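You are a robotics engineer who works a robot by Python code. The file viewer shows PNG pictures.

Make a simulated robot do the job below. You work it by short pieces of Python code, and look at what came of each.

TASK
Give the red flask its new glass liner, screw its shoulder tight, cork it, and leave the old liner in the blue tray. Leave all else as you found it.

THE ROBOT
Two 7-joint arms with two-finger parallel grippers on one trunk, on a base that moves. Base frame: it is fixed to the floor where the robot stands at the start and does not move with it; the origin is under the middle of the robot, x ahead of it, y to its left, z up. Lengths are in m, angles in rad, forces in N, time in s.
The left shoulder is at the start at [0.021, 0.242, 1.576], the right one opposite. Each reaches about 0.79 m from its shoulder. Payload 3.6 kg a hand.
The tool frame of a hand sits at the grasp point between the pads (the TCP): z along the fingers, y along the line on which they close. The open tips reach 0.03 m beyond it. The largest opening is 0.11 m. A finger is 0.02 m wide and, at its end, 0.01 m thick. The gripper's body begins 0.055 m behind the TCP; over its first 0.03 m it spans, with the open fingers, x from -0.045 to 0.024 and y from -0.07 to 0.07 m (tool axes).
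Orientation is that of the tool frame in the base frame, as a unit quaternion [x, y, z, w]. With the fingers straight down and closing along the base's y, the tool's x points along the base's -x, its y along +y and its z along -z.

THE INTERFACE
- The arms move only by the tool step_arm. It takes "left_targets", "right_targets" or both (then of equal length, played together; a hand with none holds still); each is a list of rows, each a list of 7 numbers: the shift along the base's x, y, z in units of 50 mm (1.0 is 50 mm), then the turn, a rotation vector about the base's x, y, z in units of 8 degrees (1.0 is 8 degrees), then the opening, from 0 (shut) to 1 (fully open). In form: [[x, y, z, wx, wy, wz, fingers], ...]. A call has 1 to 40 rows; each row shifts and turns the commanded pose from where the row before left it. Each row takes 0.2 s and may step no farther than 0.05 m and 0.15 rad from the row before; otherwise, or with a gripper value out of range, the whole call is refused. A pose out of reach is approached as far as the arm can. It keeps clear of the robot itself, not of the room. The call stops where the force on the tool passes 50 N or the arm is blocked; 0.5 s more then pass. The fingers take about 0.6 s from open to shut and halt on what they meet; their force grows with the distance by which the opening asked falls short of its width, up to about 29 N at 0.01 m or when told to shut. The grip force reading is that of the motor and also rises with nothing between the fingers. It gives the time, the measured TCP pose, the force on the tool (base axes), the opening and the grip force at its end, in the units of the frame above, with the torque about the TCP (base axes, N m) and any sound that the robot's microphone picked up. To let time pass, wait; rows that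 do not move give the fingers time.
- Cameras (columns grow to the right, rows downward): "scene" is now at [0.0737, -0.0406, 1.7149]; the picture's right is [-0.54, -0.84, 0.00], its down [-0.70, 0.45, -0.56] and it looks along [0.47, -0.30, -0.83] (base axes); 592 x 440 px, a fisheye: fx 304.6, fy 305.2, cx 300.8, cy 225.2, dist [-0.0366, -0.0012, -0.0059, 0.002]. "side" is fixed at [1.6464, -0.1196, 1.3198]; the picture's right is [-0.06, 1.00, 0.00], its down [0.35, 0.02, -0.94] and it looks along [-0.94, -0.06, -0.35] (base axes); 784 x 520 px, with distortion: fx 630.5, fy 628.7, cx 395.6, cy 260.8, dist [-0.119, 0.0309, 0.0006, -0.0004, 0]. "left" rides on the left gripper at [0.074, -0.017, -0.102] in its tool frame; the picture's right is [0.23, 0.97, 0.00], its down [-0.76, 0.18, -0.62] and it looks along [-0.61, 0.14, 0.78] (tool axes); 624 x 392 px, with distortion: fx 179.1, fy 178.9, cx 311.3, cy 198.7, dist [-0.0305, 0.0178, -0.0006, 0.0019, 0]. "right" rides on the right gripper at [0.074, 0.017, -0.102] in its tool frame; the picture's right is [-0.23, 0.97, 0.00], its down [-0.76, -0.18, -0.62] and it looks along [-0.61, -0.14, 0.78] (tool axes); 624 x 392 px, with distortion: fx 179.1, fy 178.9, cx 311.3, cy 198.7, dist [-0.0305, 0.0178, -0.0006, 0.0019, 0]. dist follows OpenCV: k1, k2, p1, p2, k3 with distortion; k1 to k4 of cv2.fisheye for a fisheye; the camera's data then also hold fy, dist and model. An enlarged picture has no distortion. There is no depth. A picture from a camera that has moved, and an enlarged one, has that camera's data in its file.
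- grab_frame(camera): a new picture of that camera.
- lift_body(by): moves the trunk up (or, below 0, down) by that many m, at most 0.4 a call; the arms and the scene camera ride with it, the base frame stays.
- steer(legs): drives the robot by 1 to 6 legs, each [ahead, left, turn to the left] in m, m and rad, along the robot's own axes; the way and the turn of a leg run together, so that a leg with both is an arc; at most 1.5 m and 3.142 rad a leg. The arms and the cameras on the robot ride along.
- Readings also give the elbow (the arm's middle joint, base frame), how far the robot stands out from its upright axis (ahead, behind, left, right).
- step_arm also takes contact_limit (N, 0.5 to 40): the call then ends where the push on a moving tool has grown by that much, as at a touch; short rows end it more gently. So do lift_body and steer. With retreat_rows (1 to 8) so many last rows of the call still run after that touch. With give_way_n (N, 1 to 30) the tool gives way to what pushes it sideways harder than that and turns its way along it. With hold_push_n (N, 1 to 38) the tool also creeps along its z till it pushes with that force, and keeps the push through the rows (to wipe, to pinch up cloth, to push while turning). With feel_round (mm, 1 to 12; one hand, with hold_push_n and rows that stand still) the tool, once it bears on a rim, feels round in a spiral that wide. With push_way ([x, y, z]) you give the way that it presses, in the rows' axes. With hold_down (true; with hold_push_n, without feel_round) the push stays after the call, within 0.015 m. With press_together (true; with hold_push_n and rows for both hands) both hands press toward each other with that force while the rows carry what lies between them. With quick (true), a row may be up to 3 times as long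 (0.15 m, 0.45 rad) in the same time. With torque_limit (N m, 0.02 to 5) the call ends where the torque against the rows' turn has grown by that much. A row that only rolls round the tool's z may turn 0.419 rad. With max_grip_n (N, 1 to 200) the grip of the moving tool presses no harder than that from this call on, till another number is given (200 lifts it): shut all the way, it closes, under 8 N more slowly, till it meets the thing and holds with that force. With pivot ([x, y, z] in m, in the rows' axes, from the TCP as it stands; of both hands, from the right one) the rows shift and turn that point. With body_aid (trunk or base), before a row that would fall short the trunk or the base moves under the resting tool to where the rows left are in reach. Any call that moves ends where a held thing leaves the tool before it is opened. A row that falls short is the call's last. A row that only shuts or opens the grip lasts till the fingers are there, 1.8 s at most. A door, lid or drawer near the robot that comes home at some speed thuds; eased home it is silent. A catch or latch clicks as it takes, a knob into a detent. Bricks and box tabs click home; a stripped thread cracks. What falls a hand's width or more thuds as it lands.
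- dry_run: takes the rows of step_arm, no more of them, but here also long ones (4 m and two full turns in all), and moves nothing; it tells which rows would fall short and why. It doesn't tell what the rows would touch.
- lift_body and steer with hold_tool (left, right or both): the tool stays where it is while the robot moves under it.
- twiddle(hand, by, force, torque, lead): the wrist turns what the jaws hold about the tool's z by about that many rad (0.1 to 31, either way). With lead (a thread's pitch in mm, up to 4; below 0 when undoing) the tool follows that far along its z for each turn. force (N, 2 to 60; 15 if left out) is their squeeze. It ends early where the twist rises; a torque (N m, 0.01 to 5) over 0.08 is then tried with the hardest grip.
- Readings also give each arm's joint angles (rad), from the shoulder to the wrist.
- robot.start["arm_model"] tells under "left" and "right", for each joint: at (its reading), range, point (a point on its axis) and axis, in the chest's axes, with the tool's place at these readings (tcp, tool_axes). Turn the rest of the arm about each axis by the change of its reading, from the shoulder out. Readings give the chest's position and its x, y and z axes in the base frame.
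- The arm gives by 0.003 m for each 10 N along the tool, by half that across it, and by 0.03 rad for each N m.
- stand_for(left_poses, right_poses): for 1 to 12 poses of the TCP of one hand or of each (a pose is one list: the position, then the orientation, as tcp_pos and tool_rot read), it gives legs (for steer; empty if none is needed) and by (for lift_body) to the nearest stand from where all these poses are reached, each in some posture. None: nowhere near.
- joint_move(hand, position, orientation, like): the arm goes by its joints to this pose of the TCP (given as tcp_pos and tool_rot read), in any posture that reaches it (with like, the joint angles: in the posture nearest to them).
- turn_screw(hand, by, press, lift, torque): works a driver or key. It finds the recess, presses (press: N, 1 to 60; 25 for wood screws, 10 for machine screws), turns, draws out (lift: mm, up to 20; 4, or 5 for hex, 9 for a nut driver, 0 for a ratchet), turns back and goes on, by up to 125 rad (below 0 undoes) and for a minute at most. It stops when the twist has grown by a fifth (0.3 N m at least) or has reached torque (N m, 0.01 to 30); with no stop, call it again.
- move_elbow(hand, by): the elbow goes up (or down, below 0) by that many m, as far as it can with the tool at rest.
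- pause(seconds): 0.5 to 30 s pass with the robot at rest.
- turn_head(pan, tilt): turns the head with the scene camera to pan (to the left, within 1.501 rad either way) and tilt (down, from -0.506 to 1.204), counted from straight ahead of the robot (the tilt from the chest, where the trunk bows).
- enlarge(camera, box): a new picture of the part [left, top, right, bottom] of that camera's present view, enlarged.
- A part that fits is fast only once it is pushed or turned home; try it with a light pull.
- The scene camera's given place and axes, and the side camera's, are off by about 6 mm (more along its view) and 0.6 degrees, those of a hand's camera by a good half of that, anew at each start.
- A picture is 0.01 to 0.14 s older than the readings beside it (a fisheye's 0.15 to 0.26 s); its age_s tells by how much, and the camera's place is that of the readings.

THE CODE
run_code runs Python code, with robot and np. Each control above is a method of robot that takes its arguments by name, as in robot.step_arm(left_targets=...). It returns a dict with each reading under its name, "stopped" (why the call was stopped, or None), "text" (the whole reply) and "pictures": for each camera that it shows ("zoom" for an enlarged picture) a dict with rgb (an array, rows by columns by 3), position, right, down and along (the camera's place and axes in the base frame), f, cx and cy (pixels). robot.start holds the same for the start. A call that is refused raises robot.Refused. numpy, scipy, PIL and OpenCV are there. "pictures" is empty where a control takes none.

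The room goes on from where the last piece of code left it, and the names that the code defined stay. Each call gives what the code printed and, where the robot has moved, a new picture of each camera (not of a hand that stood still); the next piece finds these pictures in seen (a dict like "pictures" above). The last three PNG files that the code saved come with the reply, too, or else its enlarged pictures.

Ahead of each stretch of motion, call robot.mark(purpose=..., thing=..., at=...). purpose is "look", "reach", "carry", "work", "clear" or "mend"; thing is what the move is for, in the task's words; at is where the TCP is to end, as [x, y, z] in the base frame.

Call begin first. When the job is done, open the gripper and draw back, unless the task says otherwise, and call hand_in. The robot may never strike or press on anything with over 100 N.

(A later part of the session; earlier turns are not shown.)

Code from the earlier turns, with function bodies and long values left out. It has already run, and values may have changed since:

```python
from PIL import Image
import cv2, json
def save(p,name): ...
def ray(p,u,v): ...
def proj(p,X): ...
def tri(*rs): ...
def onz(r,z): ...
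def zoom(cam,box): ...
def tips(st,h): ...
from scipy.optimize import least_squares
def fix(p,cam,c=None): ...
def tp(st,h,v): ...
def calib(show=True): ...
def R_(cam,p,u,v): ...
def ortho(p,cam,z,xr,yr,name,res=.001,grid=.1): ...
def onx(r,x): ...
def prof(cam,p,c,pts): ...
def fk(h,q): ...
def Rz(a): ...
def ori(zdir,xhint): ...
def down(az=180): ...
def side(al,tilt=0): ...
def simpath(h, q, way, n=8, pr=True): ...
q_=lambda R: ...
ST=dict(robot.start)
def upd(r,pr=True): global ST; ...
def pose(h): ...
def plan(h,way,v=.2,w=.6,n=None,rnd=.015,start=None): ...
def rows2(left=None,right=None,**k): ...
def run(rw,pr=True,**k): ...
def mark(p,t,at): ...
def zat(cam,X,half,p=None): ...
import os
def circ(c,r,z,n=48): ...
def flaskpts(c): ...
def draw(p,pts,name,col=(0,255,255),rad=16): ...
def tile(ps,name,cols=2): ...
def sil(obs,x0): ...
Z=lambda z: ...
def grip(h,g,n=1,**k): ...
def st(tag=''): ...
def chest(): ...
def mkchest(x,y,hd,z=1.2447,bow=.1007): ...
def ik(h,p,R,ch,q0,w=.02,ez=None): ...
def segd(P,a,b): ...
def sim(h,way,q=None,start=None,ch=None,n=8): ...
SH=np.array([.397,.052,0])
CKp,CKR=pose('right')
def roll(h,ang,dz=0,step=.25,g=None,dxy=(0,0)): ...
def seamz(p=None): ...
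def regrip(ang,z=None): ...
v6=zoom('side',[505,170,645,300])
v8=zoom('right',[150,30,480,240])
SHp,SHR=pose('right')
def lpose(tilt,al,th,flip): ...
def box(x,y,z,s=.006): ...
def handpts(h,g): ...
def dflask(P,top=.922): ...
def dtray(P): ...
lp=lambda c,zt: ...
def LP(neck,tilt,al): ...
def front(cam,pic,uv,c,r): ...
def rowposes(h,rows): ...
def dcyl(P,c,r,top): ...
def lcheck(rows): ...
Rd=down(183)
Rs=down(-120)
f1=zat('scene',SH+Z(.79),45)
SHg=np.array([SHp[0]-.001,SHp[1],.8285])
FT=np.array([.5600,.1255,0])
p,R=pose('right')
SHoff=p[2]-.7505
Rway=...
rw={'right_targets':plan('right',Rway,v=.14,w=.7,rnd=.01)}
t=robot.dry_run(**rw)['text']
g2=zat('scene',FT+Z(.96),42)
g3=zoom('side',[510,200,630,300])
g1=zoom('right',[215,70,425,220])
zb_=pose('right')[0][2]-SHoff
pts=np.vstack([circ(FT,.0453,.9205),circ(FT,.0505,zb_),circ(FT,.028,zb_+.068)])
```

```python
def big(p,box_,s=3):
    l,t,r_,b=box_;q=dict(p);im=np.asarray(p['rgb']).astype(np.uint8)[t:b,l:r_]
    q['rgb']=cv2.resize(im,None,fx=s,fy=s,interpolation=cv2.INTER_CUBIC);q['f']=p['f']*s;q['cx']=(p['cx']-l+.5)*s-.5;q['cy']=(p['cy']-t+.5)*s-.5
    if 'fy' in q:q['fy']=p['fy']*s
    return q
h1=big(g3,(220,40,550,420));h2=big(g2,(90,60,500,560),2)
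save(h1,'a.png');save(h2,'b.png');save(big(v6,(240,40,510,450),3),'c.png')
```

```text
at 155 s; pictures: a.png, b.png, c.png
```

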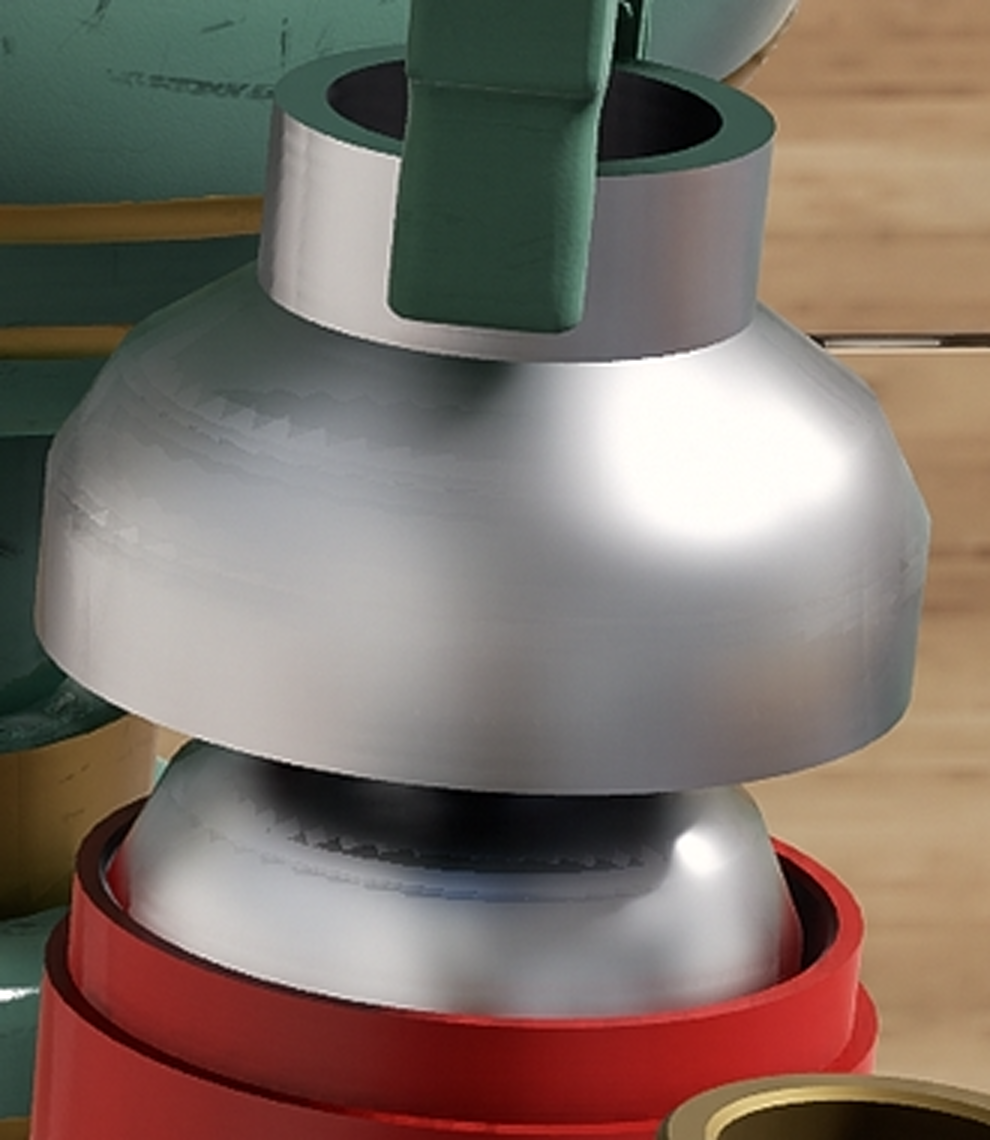

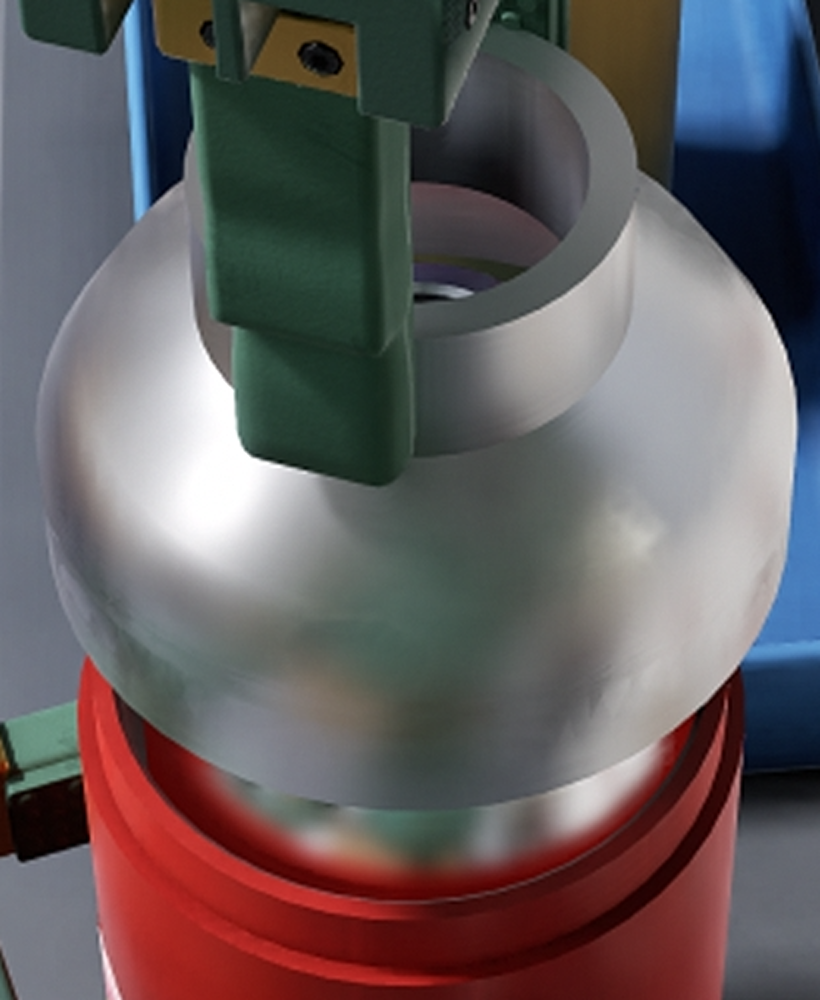

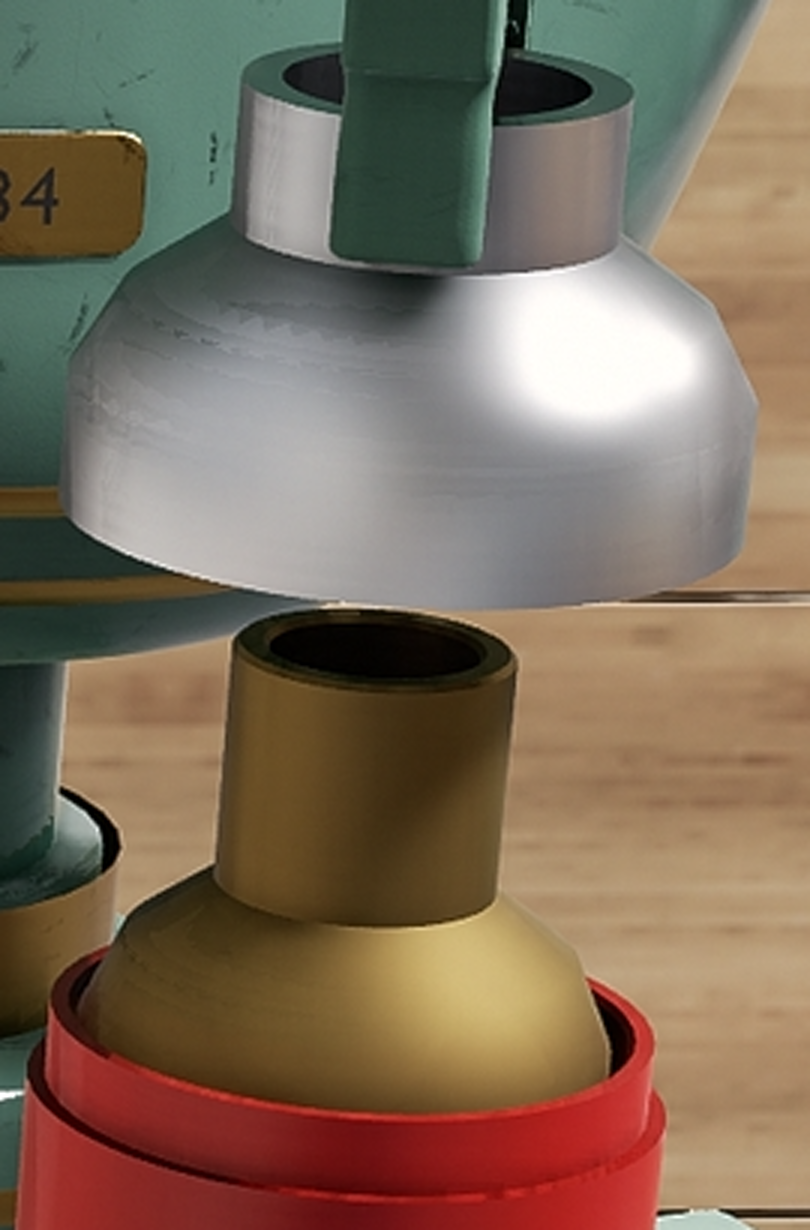

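```python
def fitc(obs,x0,extra=None):
    """obs: (cam,pic,[uv],ring) ; ring 0 is the main circle, ring 1 another on the same axis"""
    def f(x):
        n=np.array([x[3],x[4],1]);n/=np.linalg.norm(n);o_=[]
        for cam,p,uvs,k in obs:
            c=x[:3]+(x[6]*n if k else 0);r=x[7] if k else x[5]
            for uv in uvs:
                o,d=R_(cam,p,*uv);X=o+d*((c-o)@n)/(d@n);e=X-c;L=np.linalg.norm(e);tg=np.cross(n,e/L);m=np.cross(tg,d);m/=np.linalg.norm(m);o_.append((L-r)*abs(e/L@m))
        return o_
    s=least_squares(f,x0);print(np.round(s.x,4),'tilt deg',np.round(np.degrees(s.x[3:5]),2),'rms mm',round(np.std(s.fun)*1000,2));return s.x
sk=fitc([('side',h1,[(36,620),(60,668),(150,722),(250,757),(400,785),(550,794),(750,779),(850,750),(905,705)],0),('scene',h2,[(55,570),(88,657),(150,731),(280,794),(420,809),(570,788),(680,727),(740,662),(785,545)],0),
  ('side',h1,[(275,100),(320,135),(395,160),(610,175),(720,165),(775,128),(720,82),(380,52)],1),('scene',h2,[(420,337),(520,318),(600,255),(637,165),(600,82),(520,35)],1)],[.56,.125,.95,0,0,.05,.068,.028])
rm=fitc([('side',h1,[(77,865),(130,930),(250,980),(400,1010),(600,1024),(760,1005),(845,965),(863,925),(820,868),(110,815)],0),('scene',h2,[(92,690),(130,775),(200,850),(300,902),(420,918),(540,895),(650,825),(715,735),(728,690)],0)],[.56,.125,.92,0,0,.045])
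print(pose('right'))
```

```text
[ 0.5612  0.1249  0.9521  0.0303 -0.0191  0.0505  0.0649  0.0271] tilt deg [ 1.74 -1.09] rms mm 0.63
[ 0.5612  0.1261  0.9205 -0.0112  0.0065  0.045 ] tilt deg [-0.64  0.37] rms mm 0.29
(array([0.56  , 0.1262, 1.028 ]), array([[ 0.2938,  0.9559,  0.0003],
       [ 0.9558, -0.2938, -0.0072],
       [-0.0068,  0.0024, -1.    ]]))
at 155 s; pictures: none, as the robot has not moved
```

```python
def same(p,q):
    """resample p to the pixel grid of q (same camera)"""
    s=p['f']/q['f'];M=np.array([[s,0,p['cx']-s*q['cx']],[0,s,p['cy']-s*q['cy']]])
    return cv2.warpAffine(np.asarray(p['rgb']).astype(np.uint8),M,q['rgb'].shape[1::-1],flags=cv2.INTER_CUBIC|cv2.WARP_INVERSE_MAP)
gb=big(g1,(140,40,450,380),2);o=dict(gb);o['rgb']=same(v8,gb)
p,R=pose('right')
def shpts(off):return np.vstack([circ((0,0),.028,off-.067),circ((0,0),.028,off-.045)[np.r_[0:12,37:48]],circ((0,0),.0505,off)[np.r_[0:12,37:48]],circ((0,0),.0505,off-.02)[np.r_[0:14,35:48]]])@R.T+p
draw(fix(gb,'right'),shpts(.0797),'t1.png');draw(fix(o,'right'),shpts(.0772),'t2.png')
tile([np.array(Image.open(n)) for n in('t1.png','t2.png')],'a.png');os.remove('t1.png');os.remove('t2.png')
```

```text
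tile 620 680
at 155 s; pictures: a.png
```

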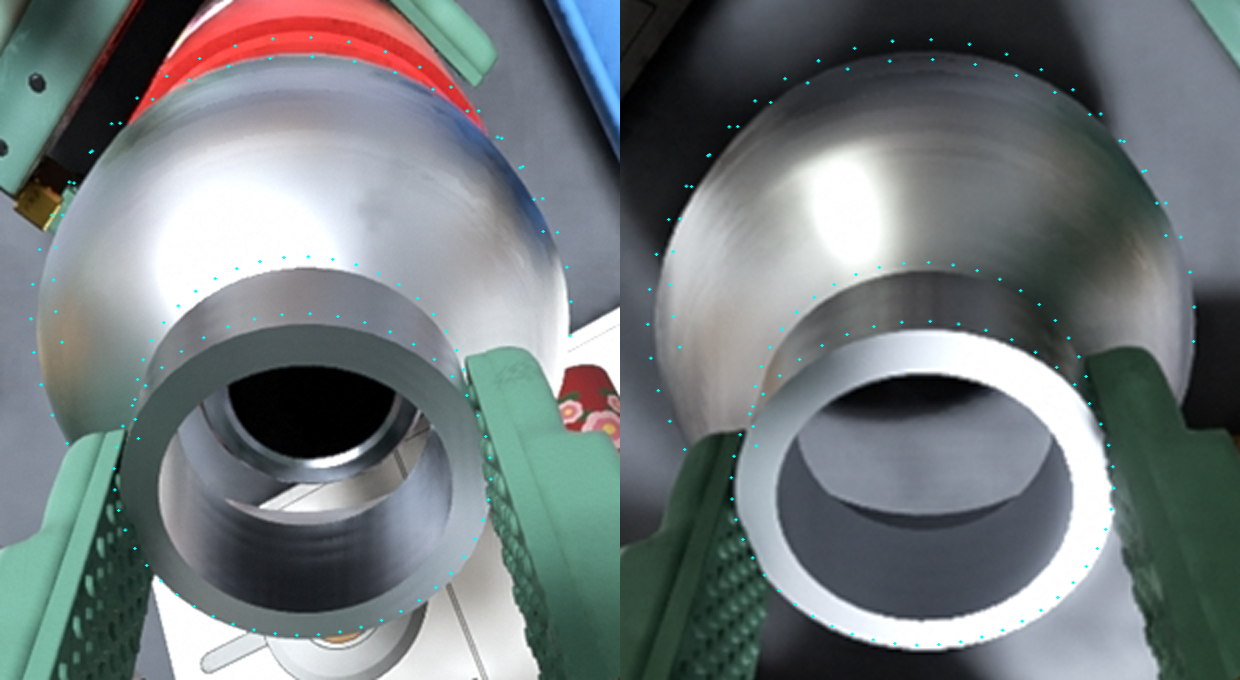

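```python
FT=np.array([.5603,.126,0])
mark('carry','shoulder',FT+Z(.995))
run({'right_targets':plan('right',[(FT+Z(1.015),down(73)),(FT+Z(.989),)],v=.016,rnd=0)},False,contact_limit=4);st('seat')
print(seamz());g3=zoom('side',[510,200,630,300]);g4=zoom('left',[220,0,520,140])
```

```text
seat t 157.9 stop: stopped in row 13 (right hand): the force on the tool changed by as much as was asked; the commanded pose now lies on the row's line, as far along as the tool got
   left [0.5568, 0.1323, 0.8338] [0.577, -0.406, 0.58, 0.407] F [-1.9, -0.1, 2.1] M [-0.04, -0.04, -0.01] gap 0.0954 28.7 q7 1.566 elb [0.2331, 0.3574, 0.949]
   right [0.562, 0.1259, 0.9964] [0.805, 0.593, 0.002, 0.0] F [1.9, 0.7, -1.9] M [-0.07, -0.17, 0.0] gap 0.0535 29.1 q7 -2.51 elb [0.4243, -0.1285, 1.1559]
   > stopped in row 13 (right hand): the force on the tool changed by as much as was asked; the commanded pose now lies on the row's line, as far along as the tool got
[916.07 916.01 915.96 915.94]
at 158 s; pictures: scene, right, left, side, 190_zoom.png, 191_zoom.png, 192_zoom.png
```

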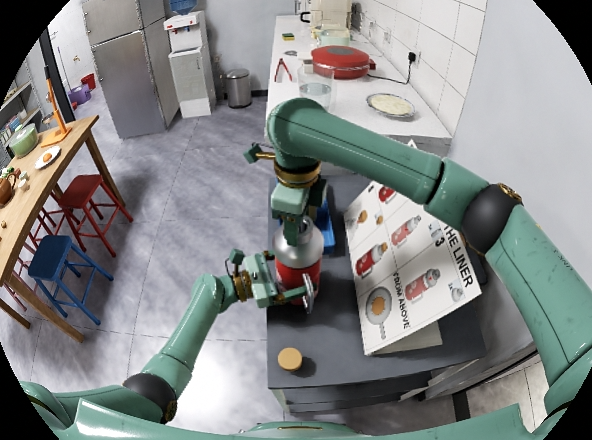

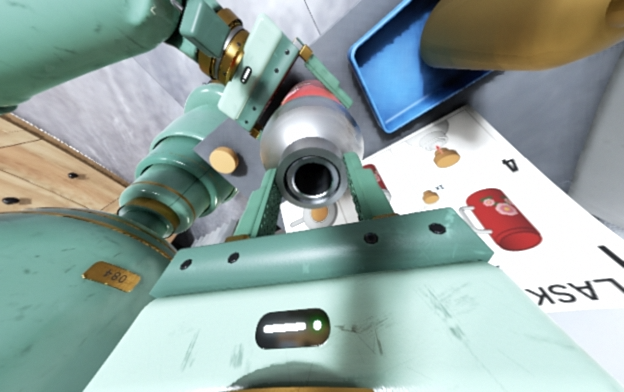

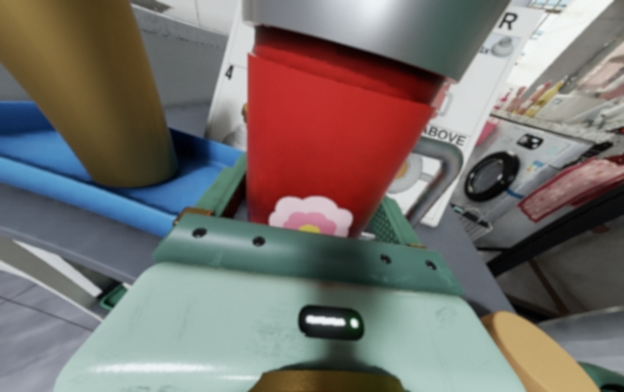

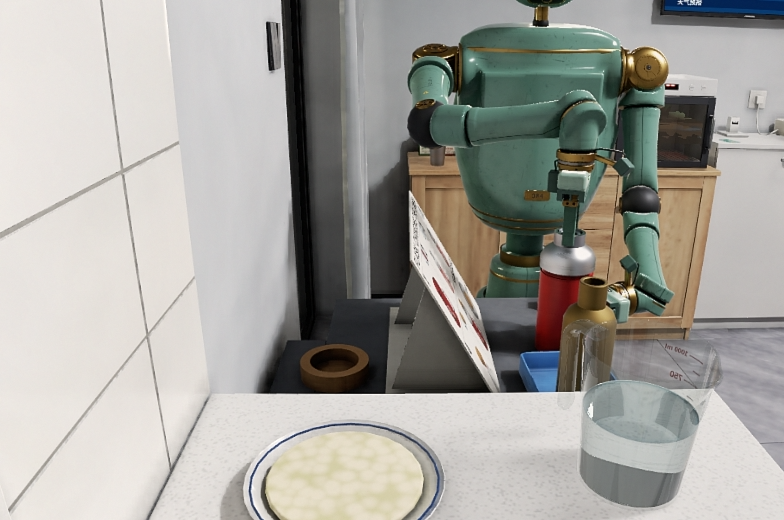

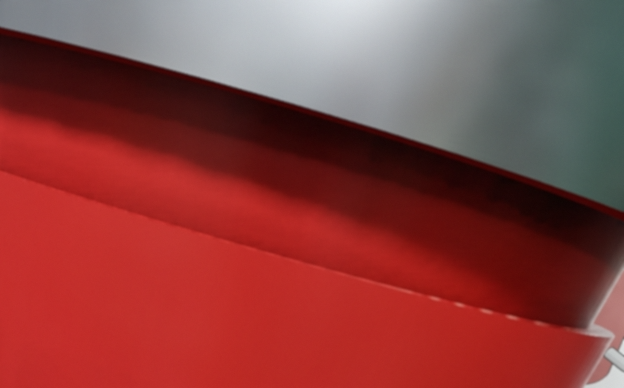

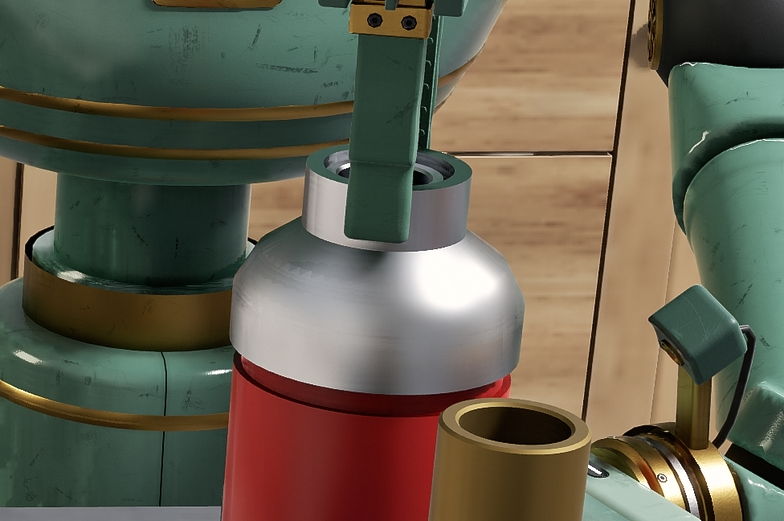

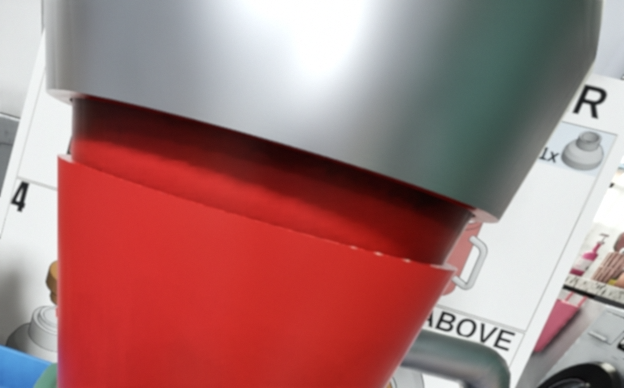

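```python
mark('work','shoulder',FT+Z(.987))
rw=roll('right',-5.3,-.0026,.25)
rw['right_targets']=[[0,0,-.014,0,0,0,0]]*2+rw['right_targets']
run(rw,False,torque_limit=.45);st('stroke 1');print(seamz())
```

```text
stroke 1 t 163.3 stop: None
   left [0.5568, 0.1324, 0.8337] [0.578, -0.405, 0.58, 0.406] F [-1.4, -0.9, 1.8] M [-0.01, 0.0, -0.08] gap 0.0954 28.8 q7 1.566 elb [0.2311, 0.3585, 0.9505]
   right [0.5599, 0.1267, 0.9939] [0.427, 0.904, 0.003, -0.002] F [2.3, 2.3, 1.1] M [0.22, -0.06, 0.08] gap 0.0535 28.8 q7 2.429 elb [0.4275, -0.1091, 1.2971]
[913.33 913.27 913.25 913.23]
at 163 s; pictures: scene, right, left, side, 195_zoom.png
```

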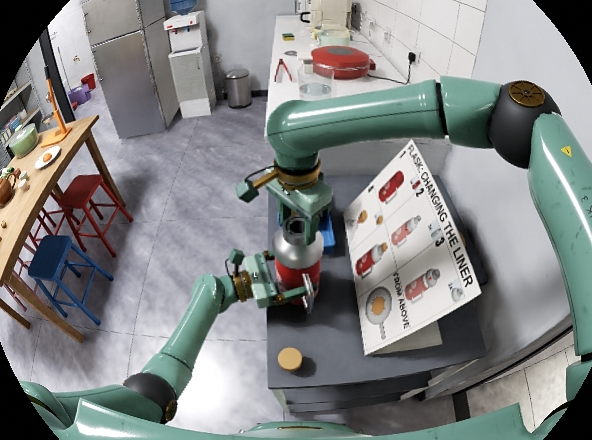

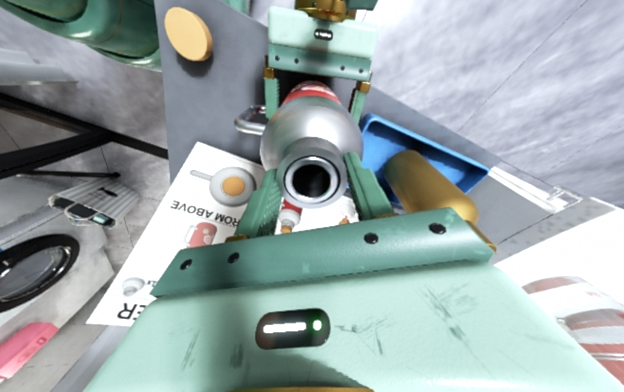

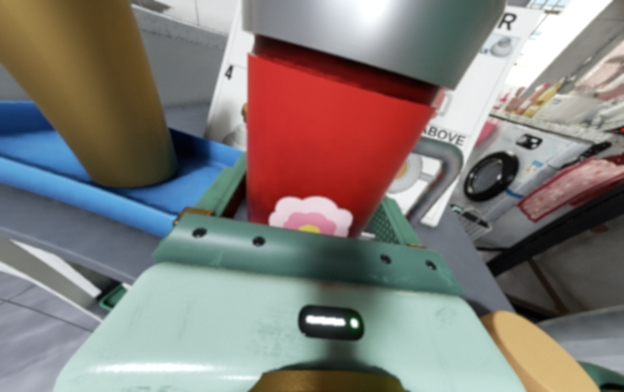

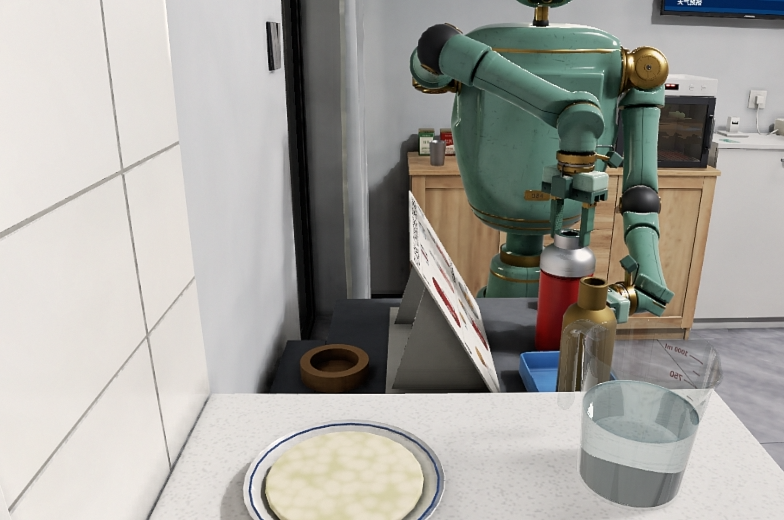

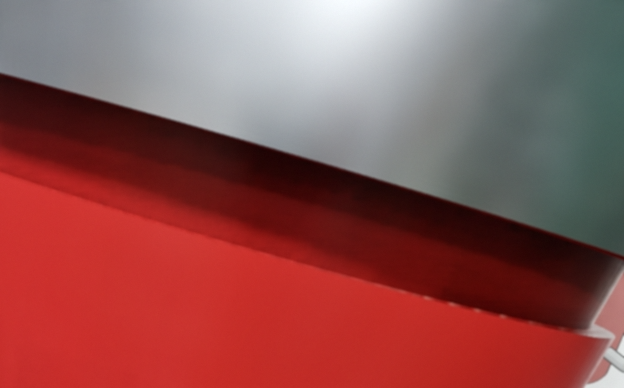

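```python
mark('work','shoulder',FT+Z(.986))
for k in(2,3):
    regrip(5.2,pose('right')[0][2]-(.0025 if k==2 else 0))
    if ST['stopped']:st('regrip');break
    run(roll('right',-5.2,-.0026,.3),False,torque_limit=.45);st('stroke %d'%k);print(seamz())
    if ST['stopped']:break
```

```text
stroke 2 t 172.3 stop: None
   left [0.5567, 0.1322, 0.8337] [0.578, -0.406, 0.58, 0.407] F [-1.5, -1.9, 2.5] M [0.04, -0.03, -0.09] gap 0.0954 28.2 q7 1.571 elb [0.2322, 0.3561, 0.949]
   right [0.5603, 0.1268, 0.9888] [0.429, 0.903, 0.0, -0.002] F [2.7, 1.9, -0.3] M [0.04, -0.03, 0.06] gap 0.0535 28.8 q7 2.435 elb [0.4319, -0.1075, 1.2896]
[910.9  910.86 910.87 910.82]
stroke 3 t 181.4 stop: None
   left [0.5567, 0.1321, 0.8338] [0.578, -0.406, 0.58, 0.406] F [-3.1, 0.3, 2.2] M [-0.06, -0.04, -0.05] gap 0.0954 29.2 q7 1.567 elb [0.2329, 0.3568, 0.9484]
   right [0.561, 0.1258, 0.9866] [0.429, 0.903, 0.002, -0.001] F [2.2, 0.6, 0.1] M [-0.02, -0.02, 0.06] gap 0.0538 28.5 q7 2.436 elb [0.4316, -0.1087, 1.2892]
[908.59 908.47 908.43 908.39]
at 181 s; pictures: scene, right, left, side, 199_zoom.png, 202_zoom.png
```

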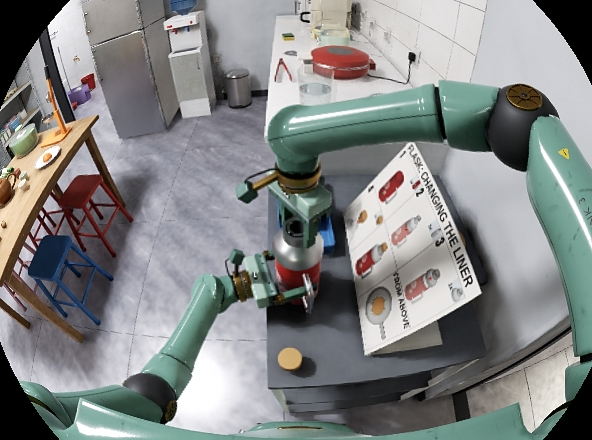

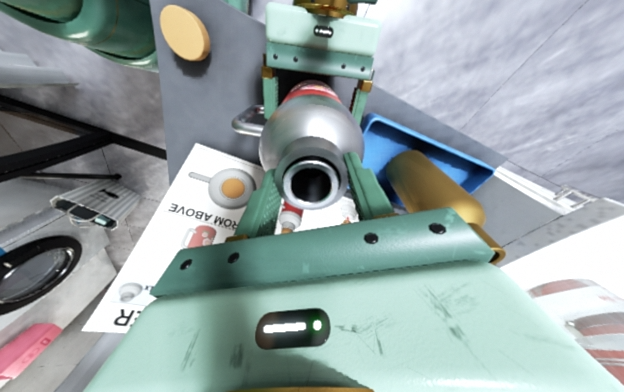

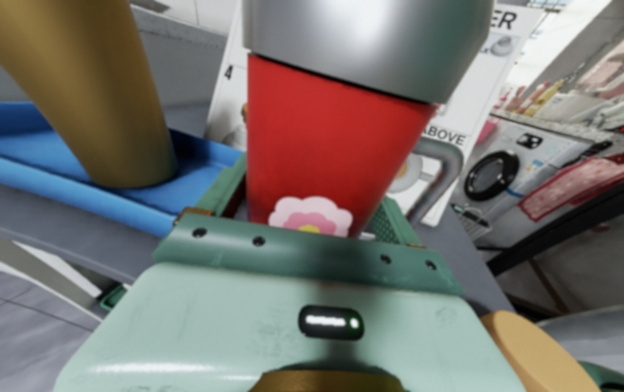

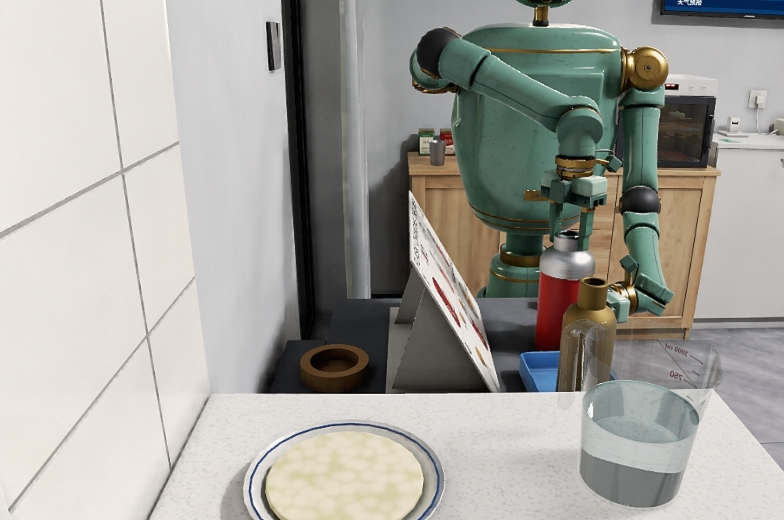

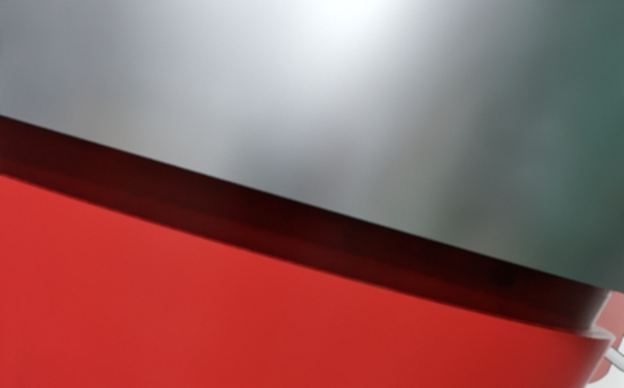

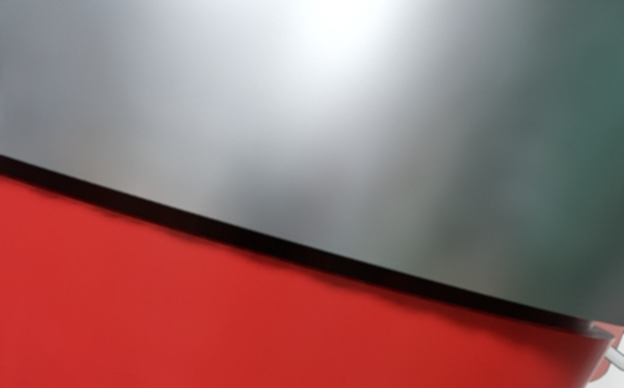

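```python
def yaw():
    R=pose('right')[1];return np.degrees(np.arctan2(R[1,0],R[0,0]))%360
mark('work','shoulder',FT+Z(.985))
regrip(4.5);y0=yaw();print('yaw',y0)
rows=roll('right',-2.3,-.0011,.25)['right_targets']+[[0,0,-.0006,0,0,-.06/np.radians(8),0]]*28
run({'right_targets':rows},False,torque_limit=.5);st('stroke 4');print('turned',np.radians((y0-yaw())%360),seamz())
```

```text
yaw 27.544189210034702
stroke 4 t 193.4 stop: stopped in row 30 (right hand): the torque grew by the amount asked; the commanded pose is now the measured one
   left [0.5574, 0.1324, 0.8337] [0.577, -0.406, 0.579, 0.407] F [-2.2, -0.3, -0.1] M [0.03, -0.08, 0.38] gap 0.0954 27.7 q7 1.564 elb [0.2316, 0.358, 0.9527]
   right [0.5591, 0.126, 0.9849] [-0.144, 0.99, 0.0, -0.001] F [1.7, 1.2, 0.5] M [0.06, -0.02, -0.44] gap 0.0536 25.0 q7 1.381 elb [0.4373, -0.1268, 1.2483]
   > stopped in row 30 (right hand): the torque grew by the amount asked; the commanded pose is now the measured one
turned 3.333446003703758 [907.03 906.97 906.95 906.91]
at 193 s; pictures: scene, right, left, side, 206_zoom.png
```

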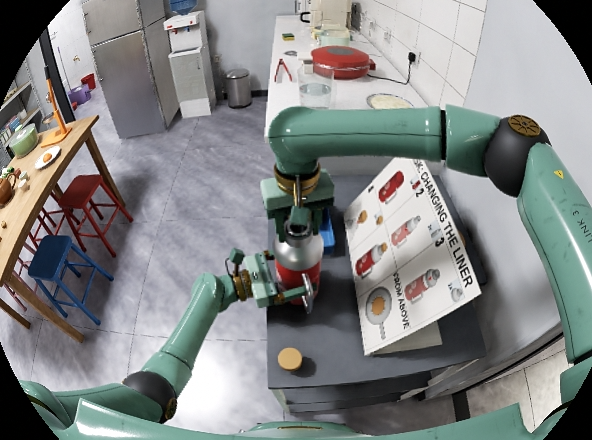

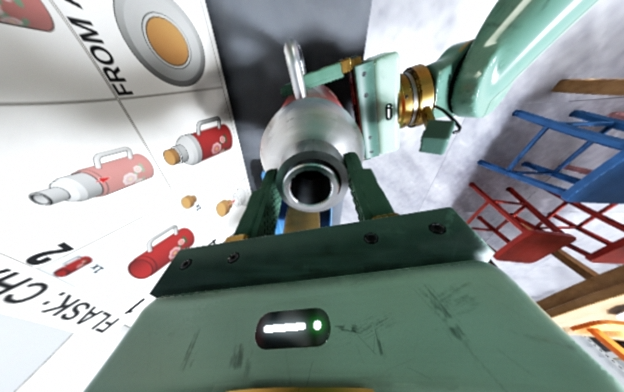

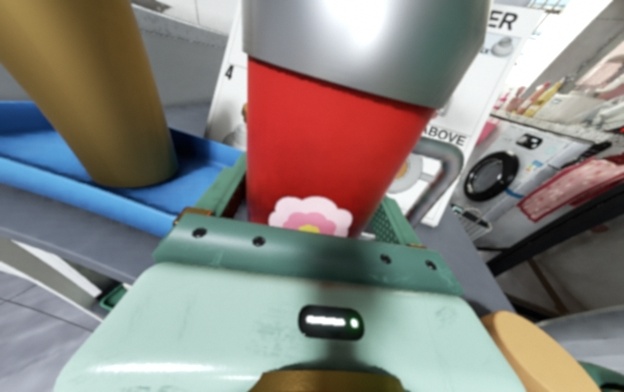

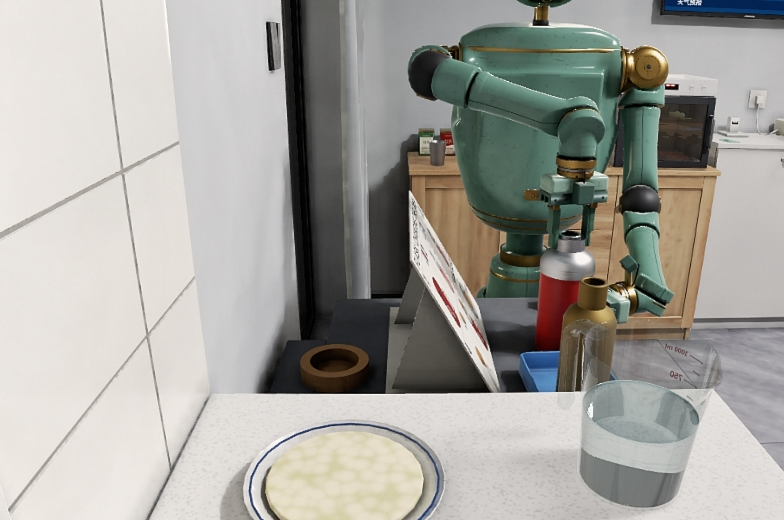

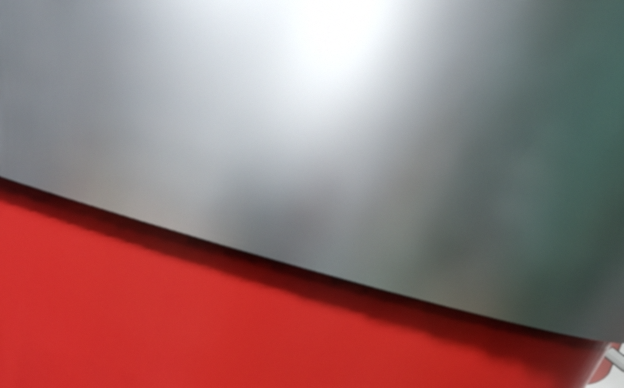

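```python
y1_=yaw()
mark('work','shoulder',FT+Z(.985))
run({'right_targets':[[0,0,0,0,0,-.015/np.radians(8),0]]*24},False,torque_limit=1.25);st('snug');print('turned',np.radians((y1_-yaw()+180)%360-180),seamz())
```

```text
snug t 199.9 stop: None
   left [0.5566, 0.1322, 0.8341] [0.57, -0.415, 0.573, 0.418] F [0.9, 1.5, 1.0] M [-0.04, -0.07, -0.73] gap 0.0939 24.1 q7 1.573 elb [0.2372, 0.3592, 0.9513]
   right [0.5588, 0.1256, 0.9848] [0.012, 1.0, 0.0, -0.003] F [-1.2, -0.8, -0.4] M [0.02, 0.02, 0.86] gap 0.0538 25.1 q7 1.67 elb [0.4356, -0.1247, 1.2566]
turned 0.31288250543270735 [906.86 906.81 906.8  906.76]
at 200 s; pictures: scene, right, left, side, 209_zoom.png
```

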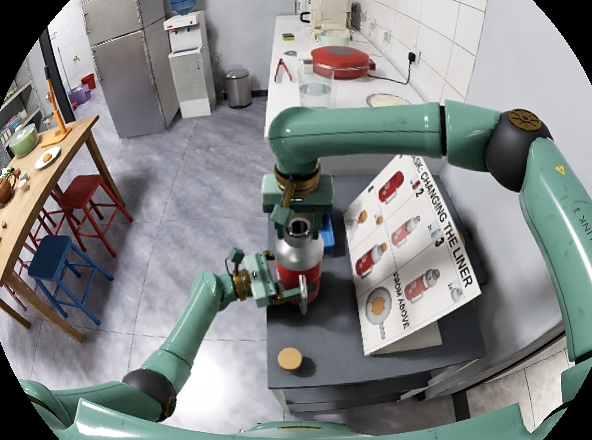

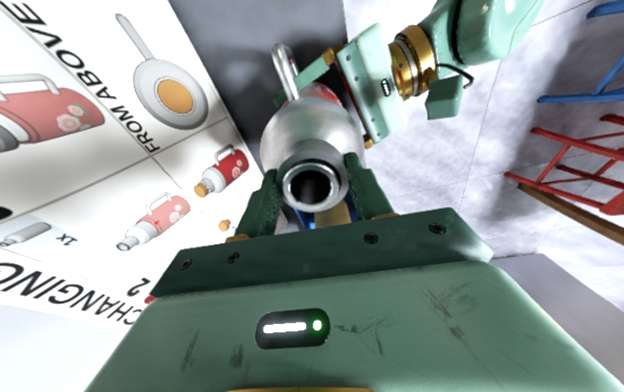

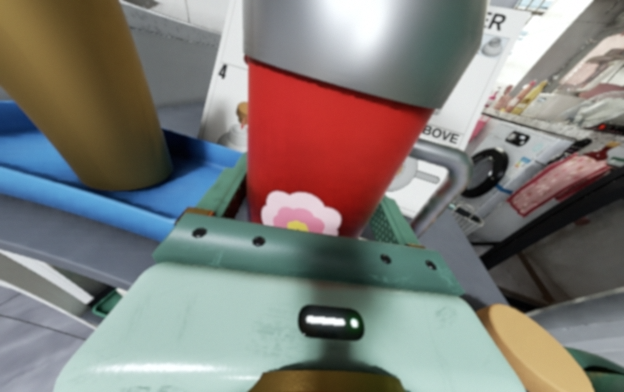

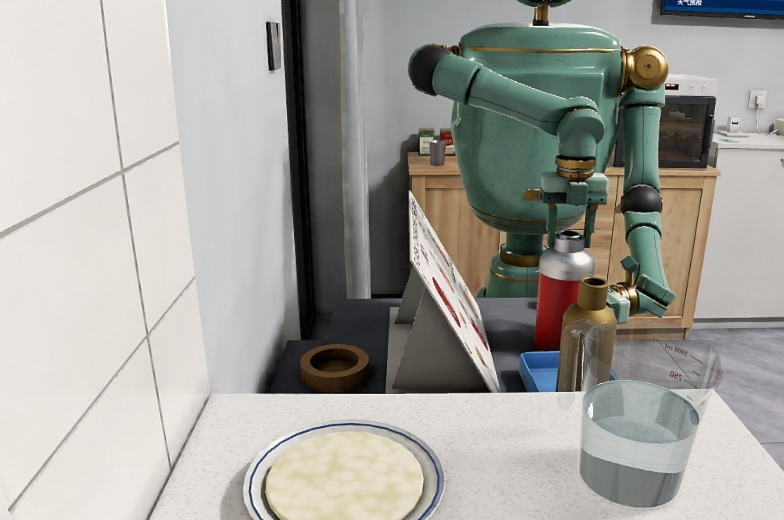

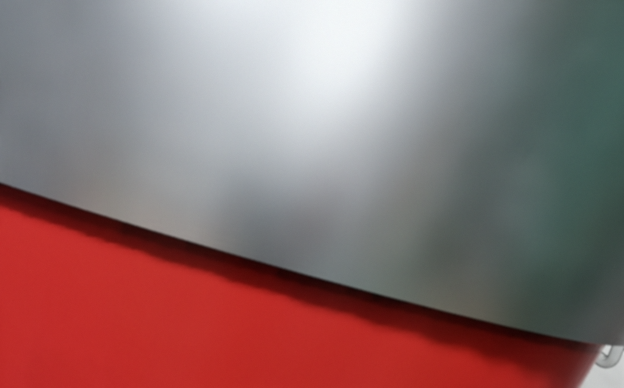

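```python
mark('clear','shoulder',FT+Z(1.04))
run({'right_targets':[[0,0,0,0,0,0,g] for g in(.52,.6,.68)]},False);st('open')
p,R=pose('right');CKg=np.array([CKp[0]-.0005,CKp[1],.7975]);Rc=down(185)
Rway=[(p+Z(.06),down(180)),(CKg+[.04,0,.23],Rc),(CKg+Z(.12),Rc),(CKg,Rc)]
q=sim('right',Rway);_,_,pts=ik('right',CKg,Rc,chest(),q);assert pts[3][2]>1.125
mark('reach','cork',CKg)
run({'right_targets':plan('right',Rway,v=.14,rnd=.012)},False);st('at cork')
k1=zoom('right',[215,70,425,220]);p=pose('right')[0];draw(fix(k1,'right'),np.vstack([circ(p,.0245,.7875)]),'a.png')
k2=zat('scene',FT+Z(.95),42);k3=zoom('side',[510,200,630,300])
pts=np.vstack([circ(FT,.028,.9735),circ(FT,.015,.9795,32)])
draw(fix(k2,'scene'),pts,'b.png');draw(fix(k3,'side'),pts,'c.png')
```

```text
open t 201.0 stop: None
   left [0.557, 0.1322, 0.8341] [0.575, -0.409, 0.577, 0.411] F [1.3, 0.5, 3.7] M [-0.07, -0.12, -0.09] gap 0.0939 23.9 q7 1.566 elb [0.2373, 0.3543, 0.9526]
   right [0.5601, 0.126, 0.986] [0.028, 1.0, 0.001, -0.004] F [-0.2, -0.1, 0.7] M [0.03, 0.02, -0.02] gap 0.0752 0.1 q7 1.698 elb [0.4363, -0.1204, 1.2585]
right [0.56  0.126 1.046] q [ 1.86  0.1  -1.87  1.36  2.29 -1.6   1.68] err 0.000 card 0.250 ymin -0.127 elbow [ 0.432 -0.127  1.294]
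right [0.411 0.143 1.028] q [ 1.93  0.11 -1.9   1.92  2.13 -1.43  2.06] err 0.000 card 0.275 ymin -0.138 elbow [ 0.427 -0.129  1.317]
right [0.371 0.143 0.918] q [ 1.71  0.03 -2.06  1.94  1.78 -1.3   2.21] err 0.000 card 0.230 ymin -0.126 elbow [ 0.435 -0.106  1.242]
right [0.371 0.143 0.798] q [ 1.42 -0.02 -2.2   1.68  1.52 -1.18  2.13] err 0.000 card 0.155 ymin -0.104 elbow [ 0.419 -0.092  1.15 ]
at cork t 205.0 stop: None
   left [0.5583, 0.134, 0.834] [0.575, -0.408, 0.578, 0.411] F [-1.0, 0.8, 2.2] M [-0.19, -0.09, -0.01] gap 0.0939 24.2 q7 1.566 elb [0.2373, 0.3543, 0.9526]
   right [0.3684, 0.1413, 0.7966] [-0.045, 0.999, -0.001, 0.002] F [0.2, 0.2, 0.2] M [0.07, 0.0, 0.02] gap 0.0752 0.0 q7 2.136 elb [0.418, -0.089, 1.1549]
at 205 s; pictures: scene, right, left, side, a.png, b.png, c.png
```

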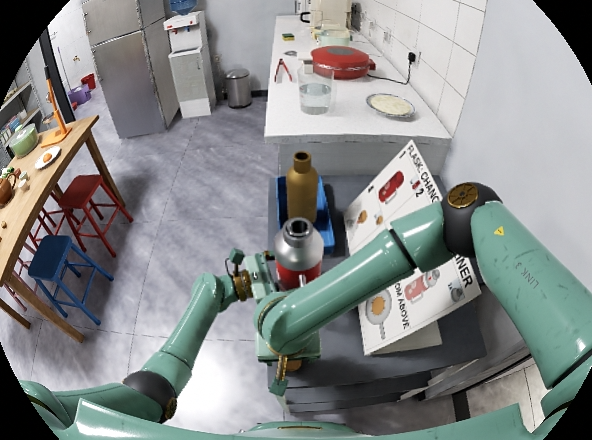

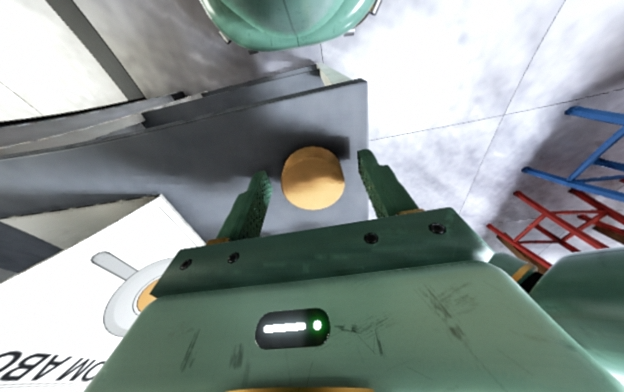

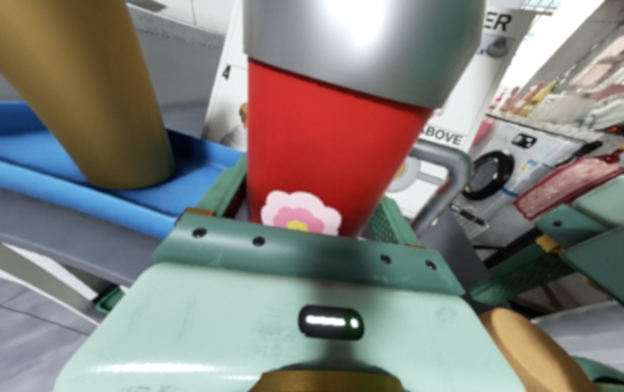

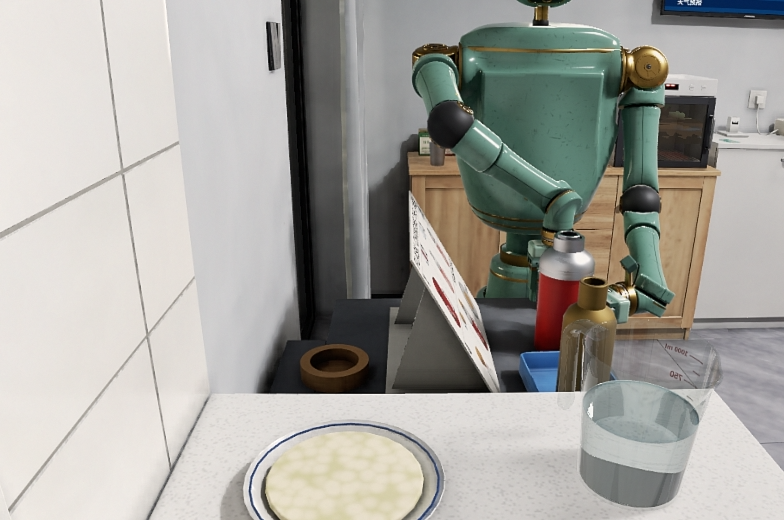

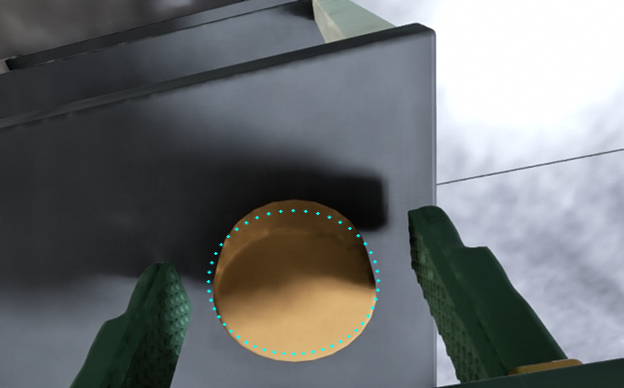

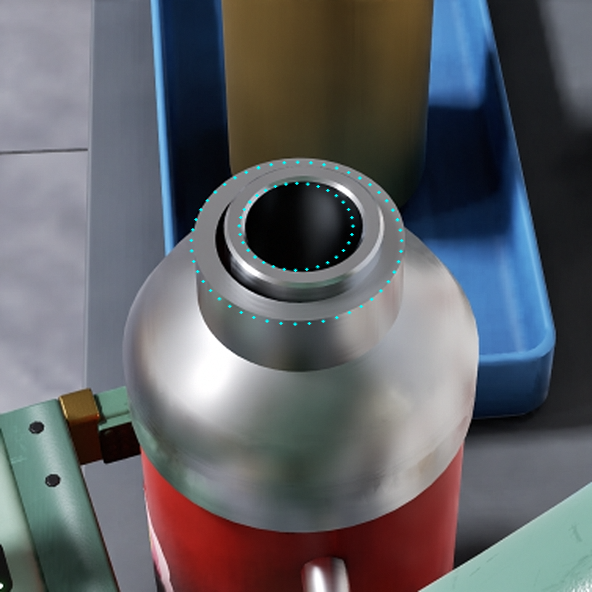

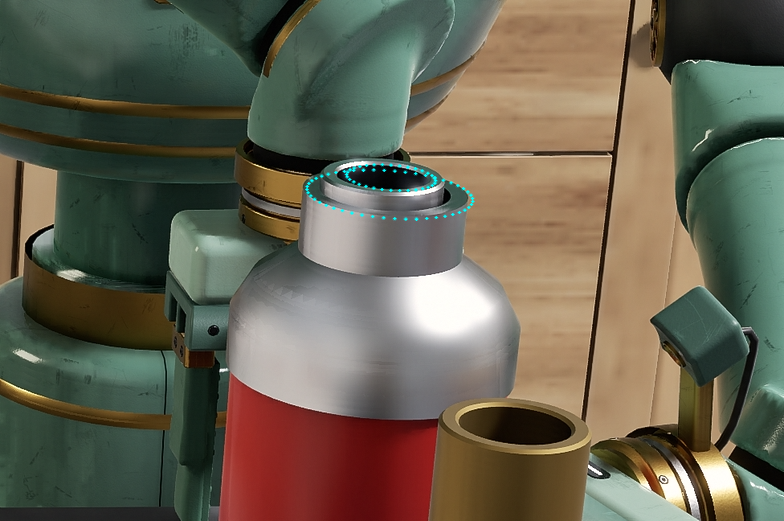

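```python
mark('reach','cork',CKg)
run({'right_targets':[[.022,.009,.008,0,0,0,.58],[.022,.009,.008,0,0,0,.5],[0,0,0,0,0,0,.46],[0,0,0,0,0,0,0]]},False);st('shut')
p,R=pose('right');CKoff=p[2]-.7505;M=np.array([.5605,.1243,0])
assert .044<ST['right_finger_gap']<.051
Rway=[(p+Z(.12),Rc),(p+[.03,0,.235],),(M+[-.06,0,1.058],),(M+Z(1.052),),(M+Z(.9795+CKoff+.007),)]
rw={'right_targets':plan('right',Rway,v=.14,rnd=.01)}
print([np.round([np.hypot(*(p[:2]-FT[:2])),p[2]-CKoff],3).tolist() for p,R,g in rowposes('right',rw['right_targets'])])
mark('carry','cork',Rway[-1][0])
run(rw,False);st('over')
k1=zoom('right',[215,70,425,220]);k2=zat('scene',FT+Z(.985),42);k3=zoom('side',[510,180,630,280])
p=pose('right')[0];pts=np.vstack([circ(M,.021,.9795,32),circ(M,.0245,p[2]-CKoff+.037),circ(M,.028,.951)])
draw(fix(k1,'right'),pts,'a.png');draw(fix(k2,'scene'),pts,'b.png');draw(fix(big(k3,(260,130,540,400)),'side'),pts,'c.png')
```

```text
shut t 206.8 stop: None
   left [0.5581, 0.1341, 0.8339] [0.574, -0.408, 0.579, 0.411] F [0.2, -1.3, 2.0] M [0.16, 0.12, 0.03] gap 0.0939 24.7 q7 1.564 elb [0.2373, 0.3543, 0.9526]
   right [0.3719, 0.1435, 0.7979] [-0.046, 0.999, -0.001, 0.002] F [0.1, 0.4, 0.3] M [0.01, 0.01, 0.0] gap 0.0472 29.4 q7 2.124 elb [0.4209, -0.0871, 1.1528]
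[[0.189, 0.76], [0.189, 0.779], [0.189, 0.807], [0.189, 0.835], [0.189, 0.863], [0.184, 0.89], [0.177, 0.917], [0.17, 0.944], [0.163, 0.971], [0.146, 0.989], [0.119, 0.996], [0.092, 1.002], [0.065, 1.009], [0.038, 1.008], [0.011, 1.005], [0.002, 0.995], [0.002, 0.987]]
over t 210.7 stop: None
   left [0.5582, 0.1339, 0.8339] [0.574, -0.408, 0.579, 0.412] F [-2.5, -0.2, 3.5] M [0.19, 0.15, -0.01] gap 0.0939 24.3 q7 1.567 elb [0.2351, 0.3551, 0.951]
   right [0.5609, 0.1239, 1.0322] [-0.041, 0.999, 0.0, -0.001] F [-0.3, 0.4, 0.7] M [-0.01, 0.0, 0.01] gap 0.0472 29.1 q7 1.59 elb [0.433, -0.1286, 1.2846]
at 211 s; pictures: scene, right, side, a.png, b.png, c.png
```

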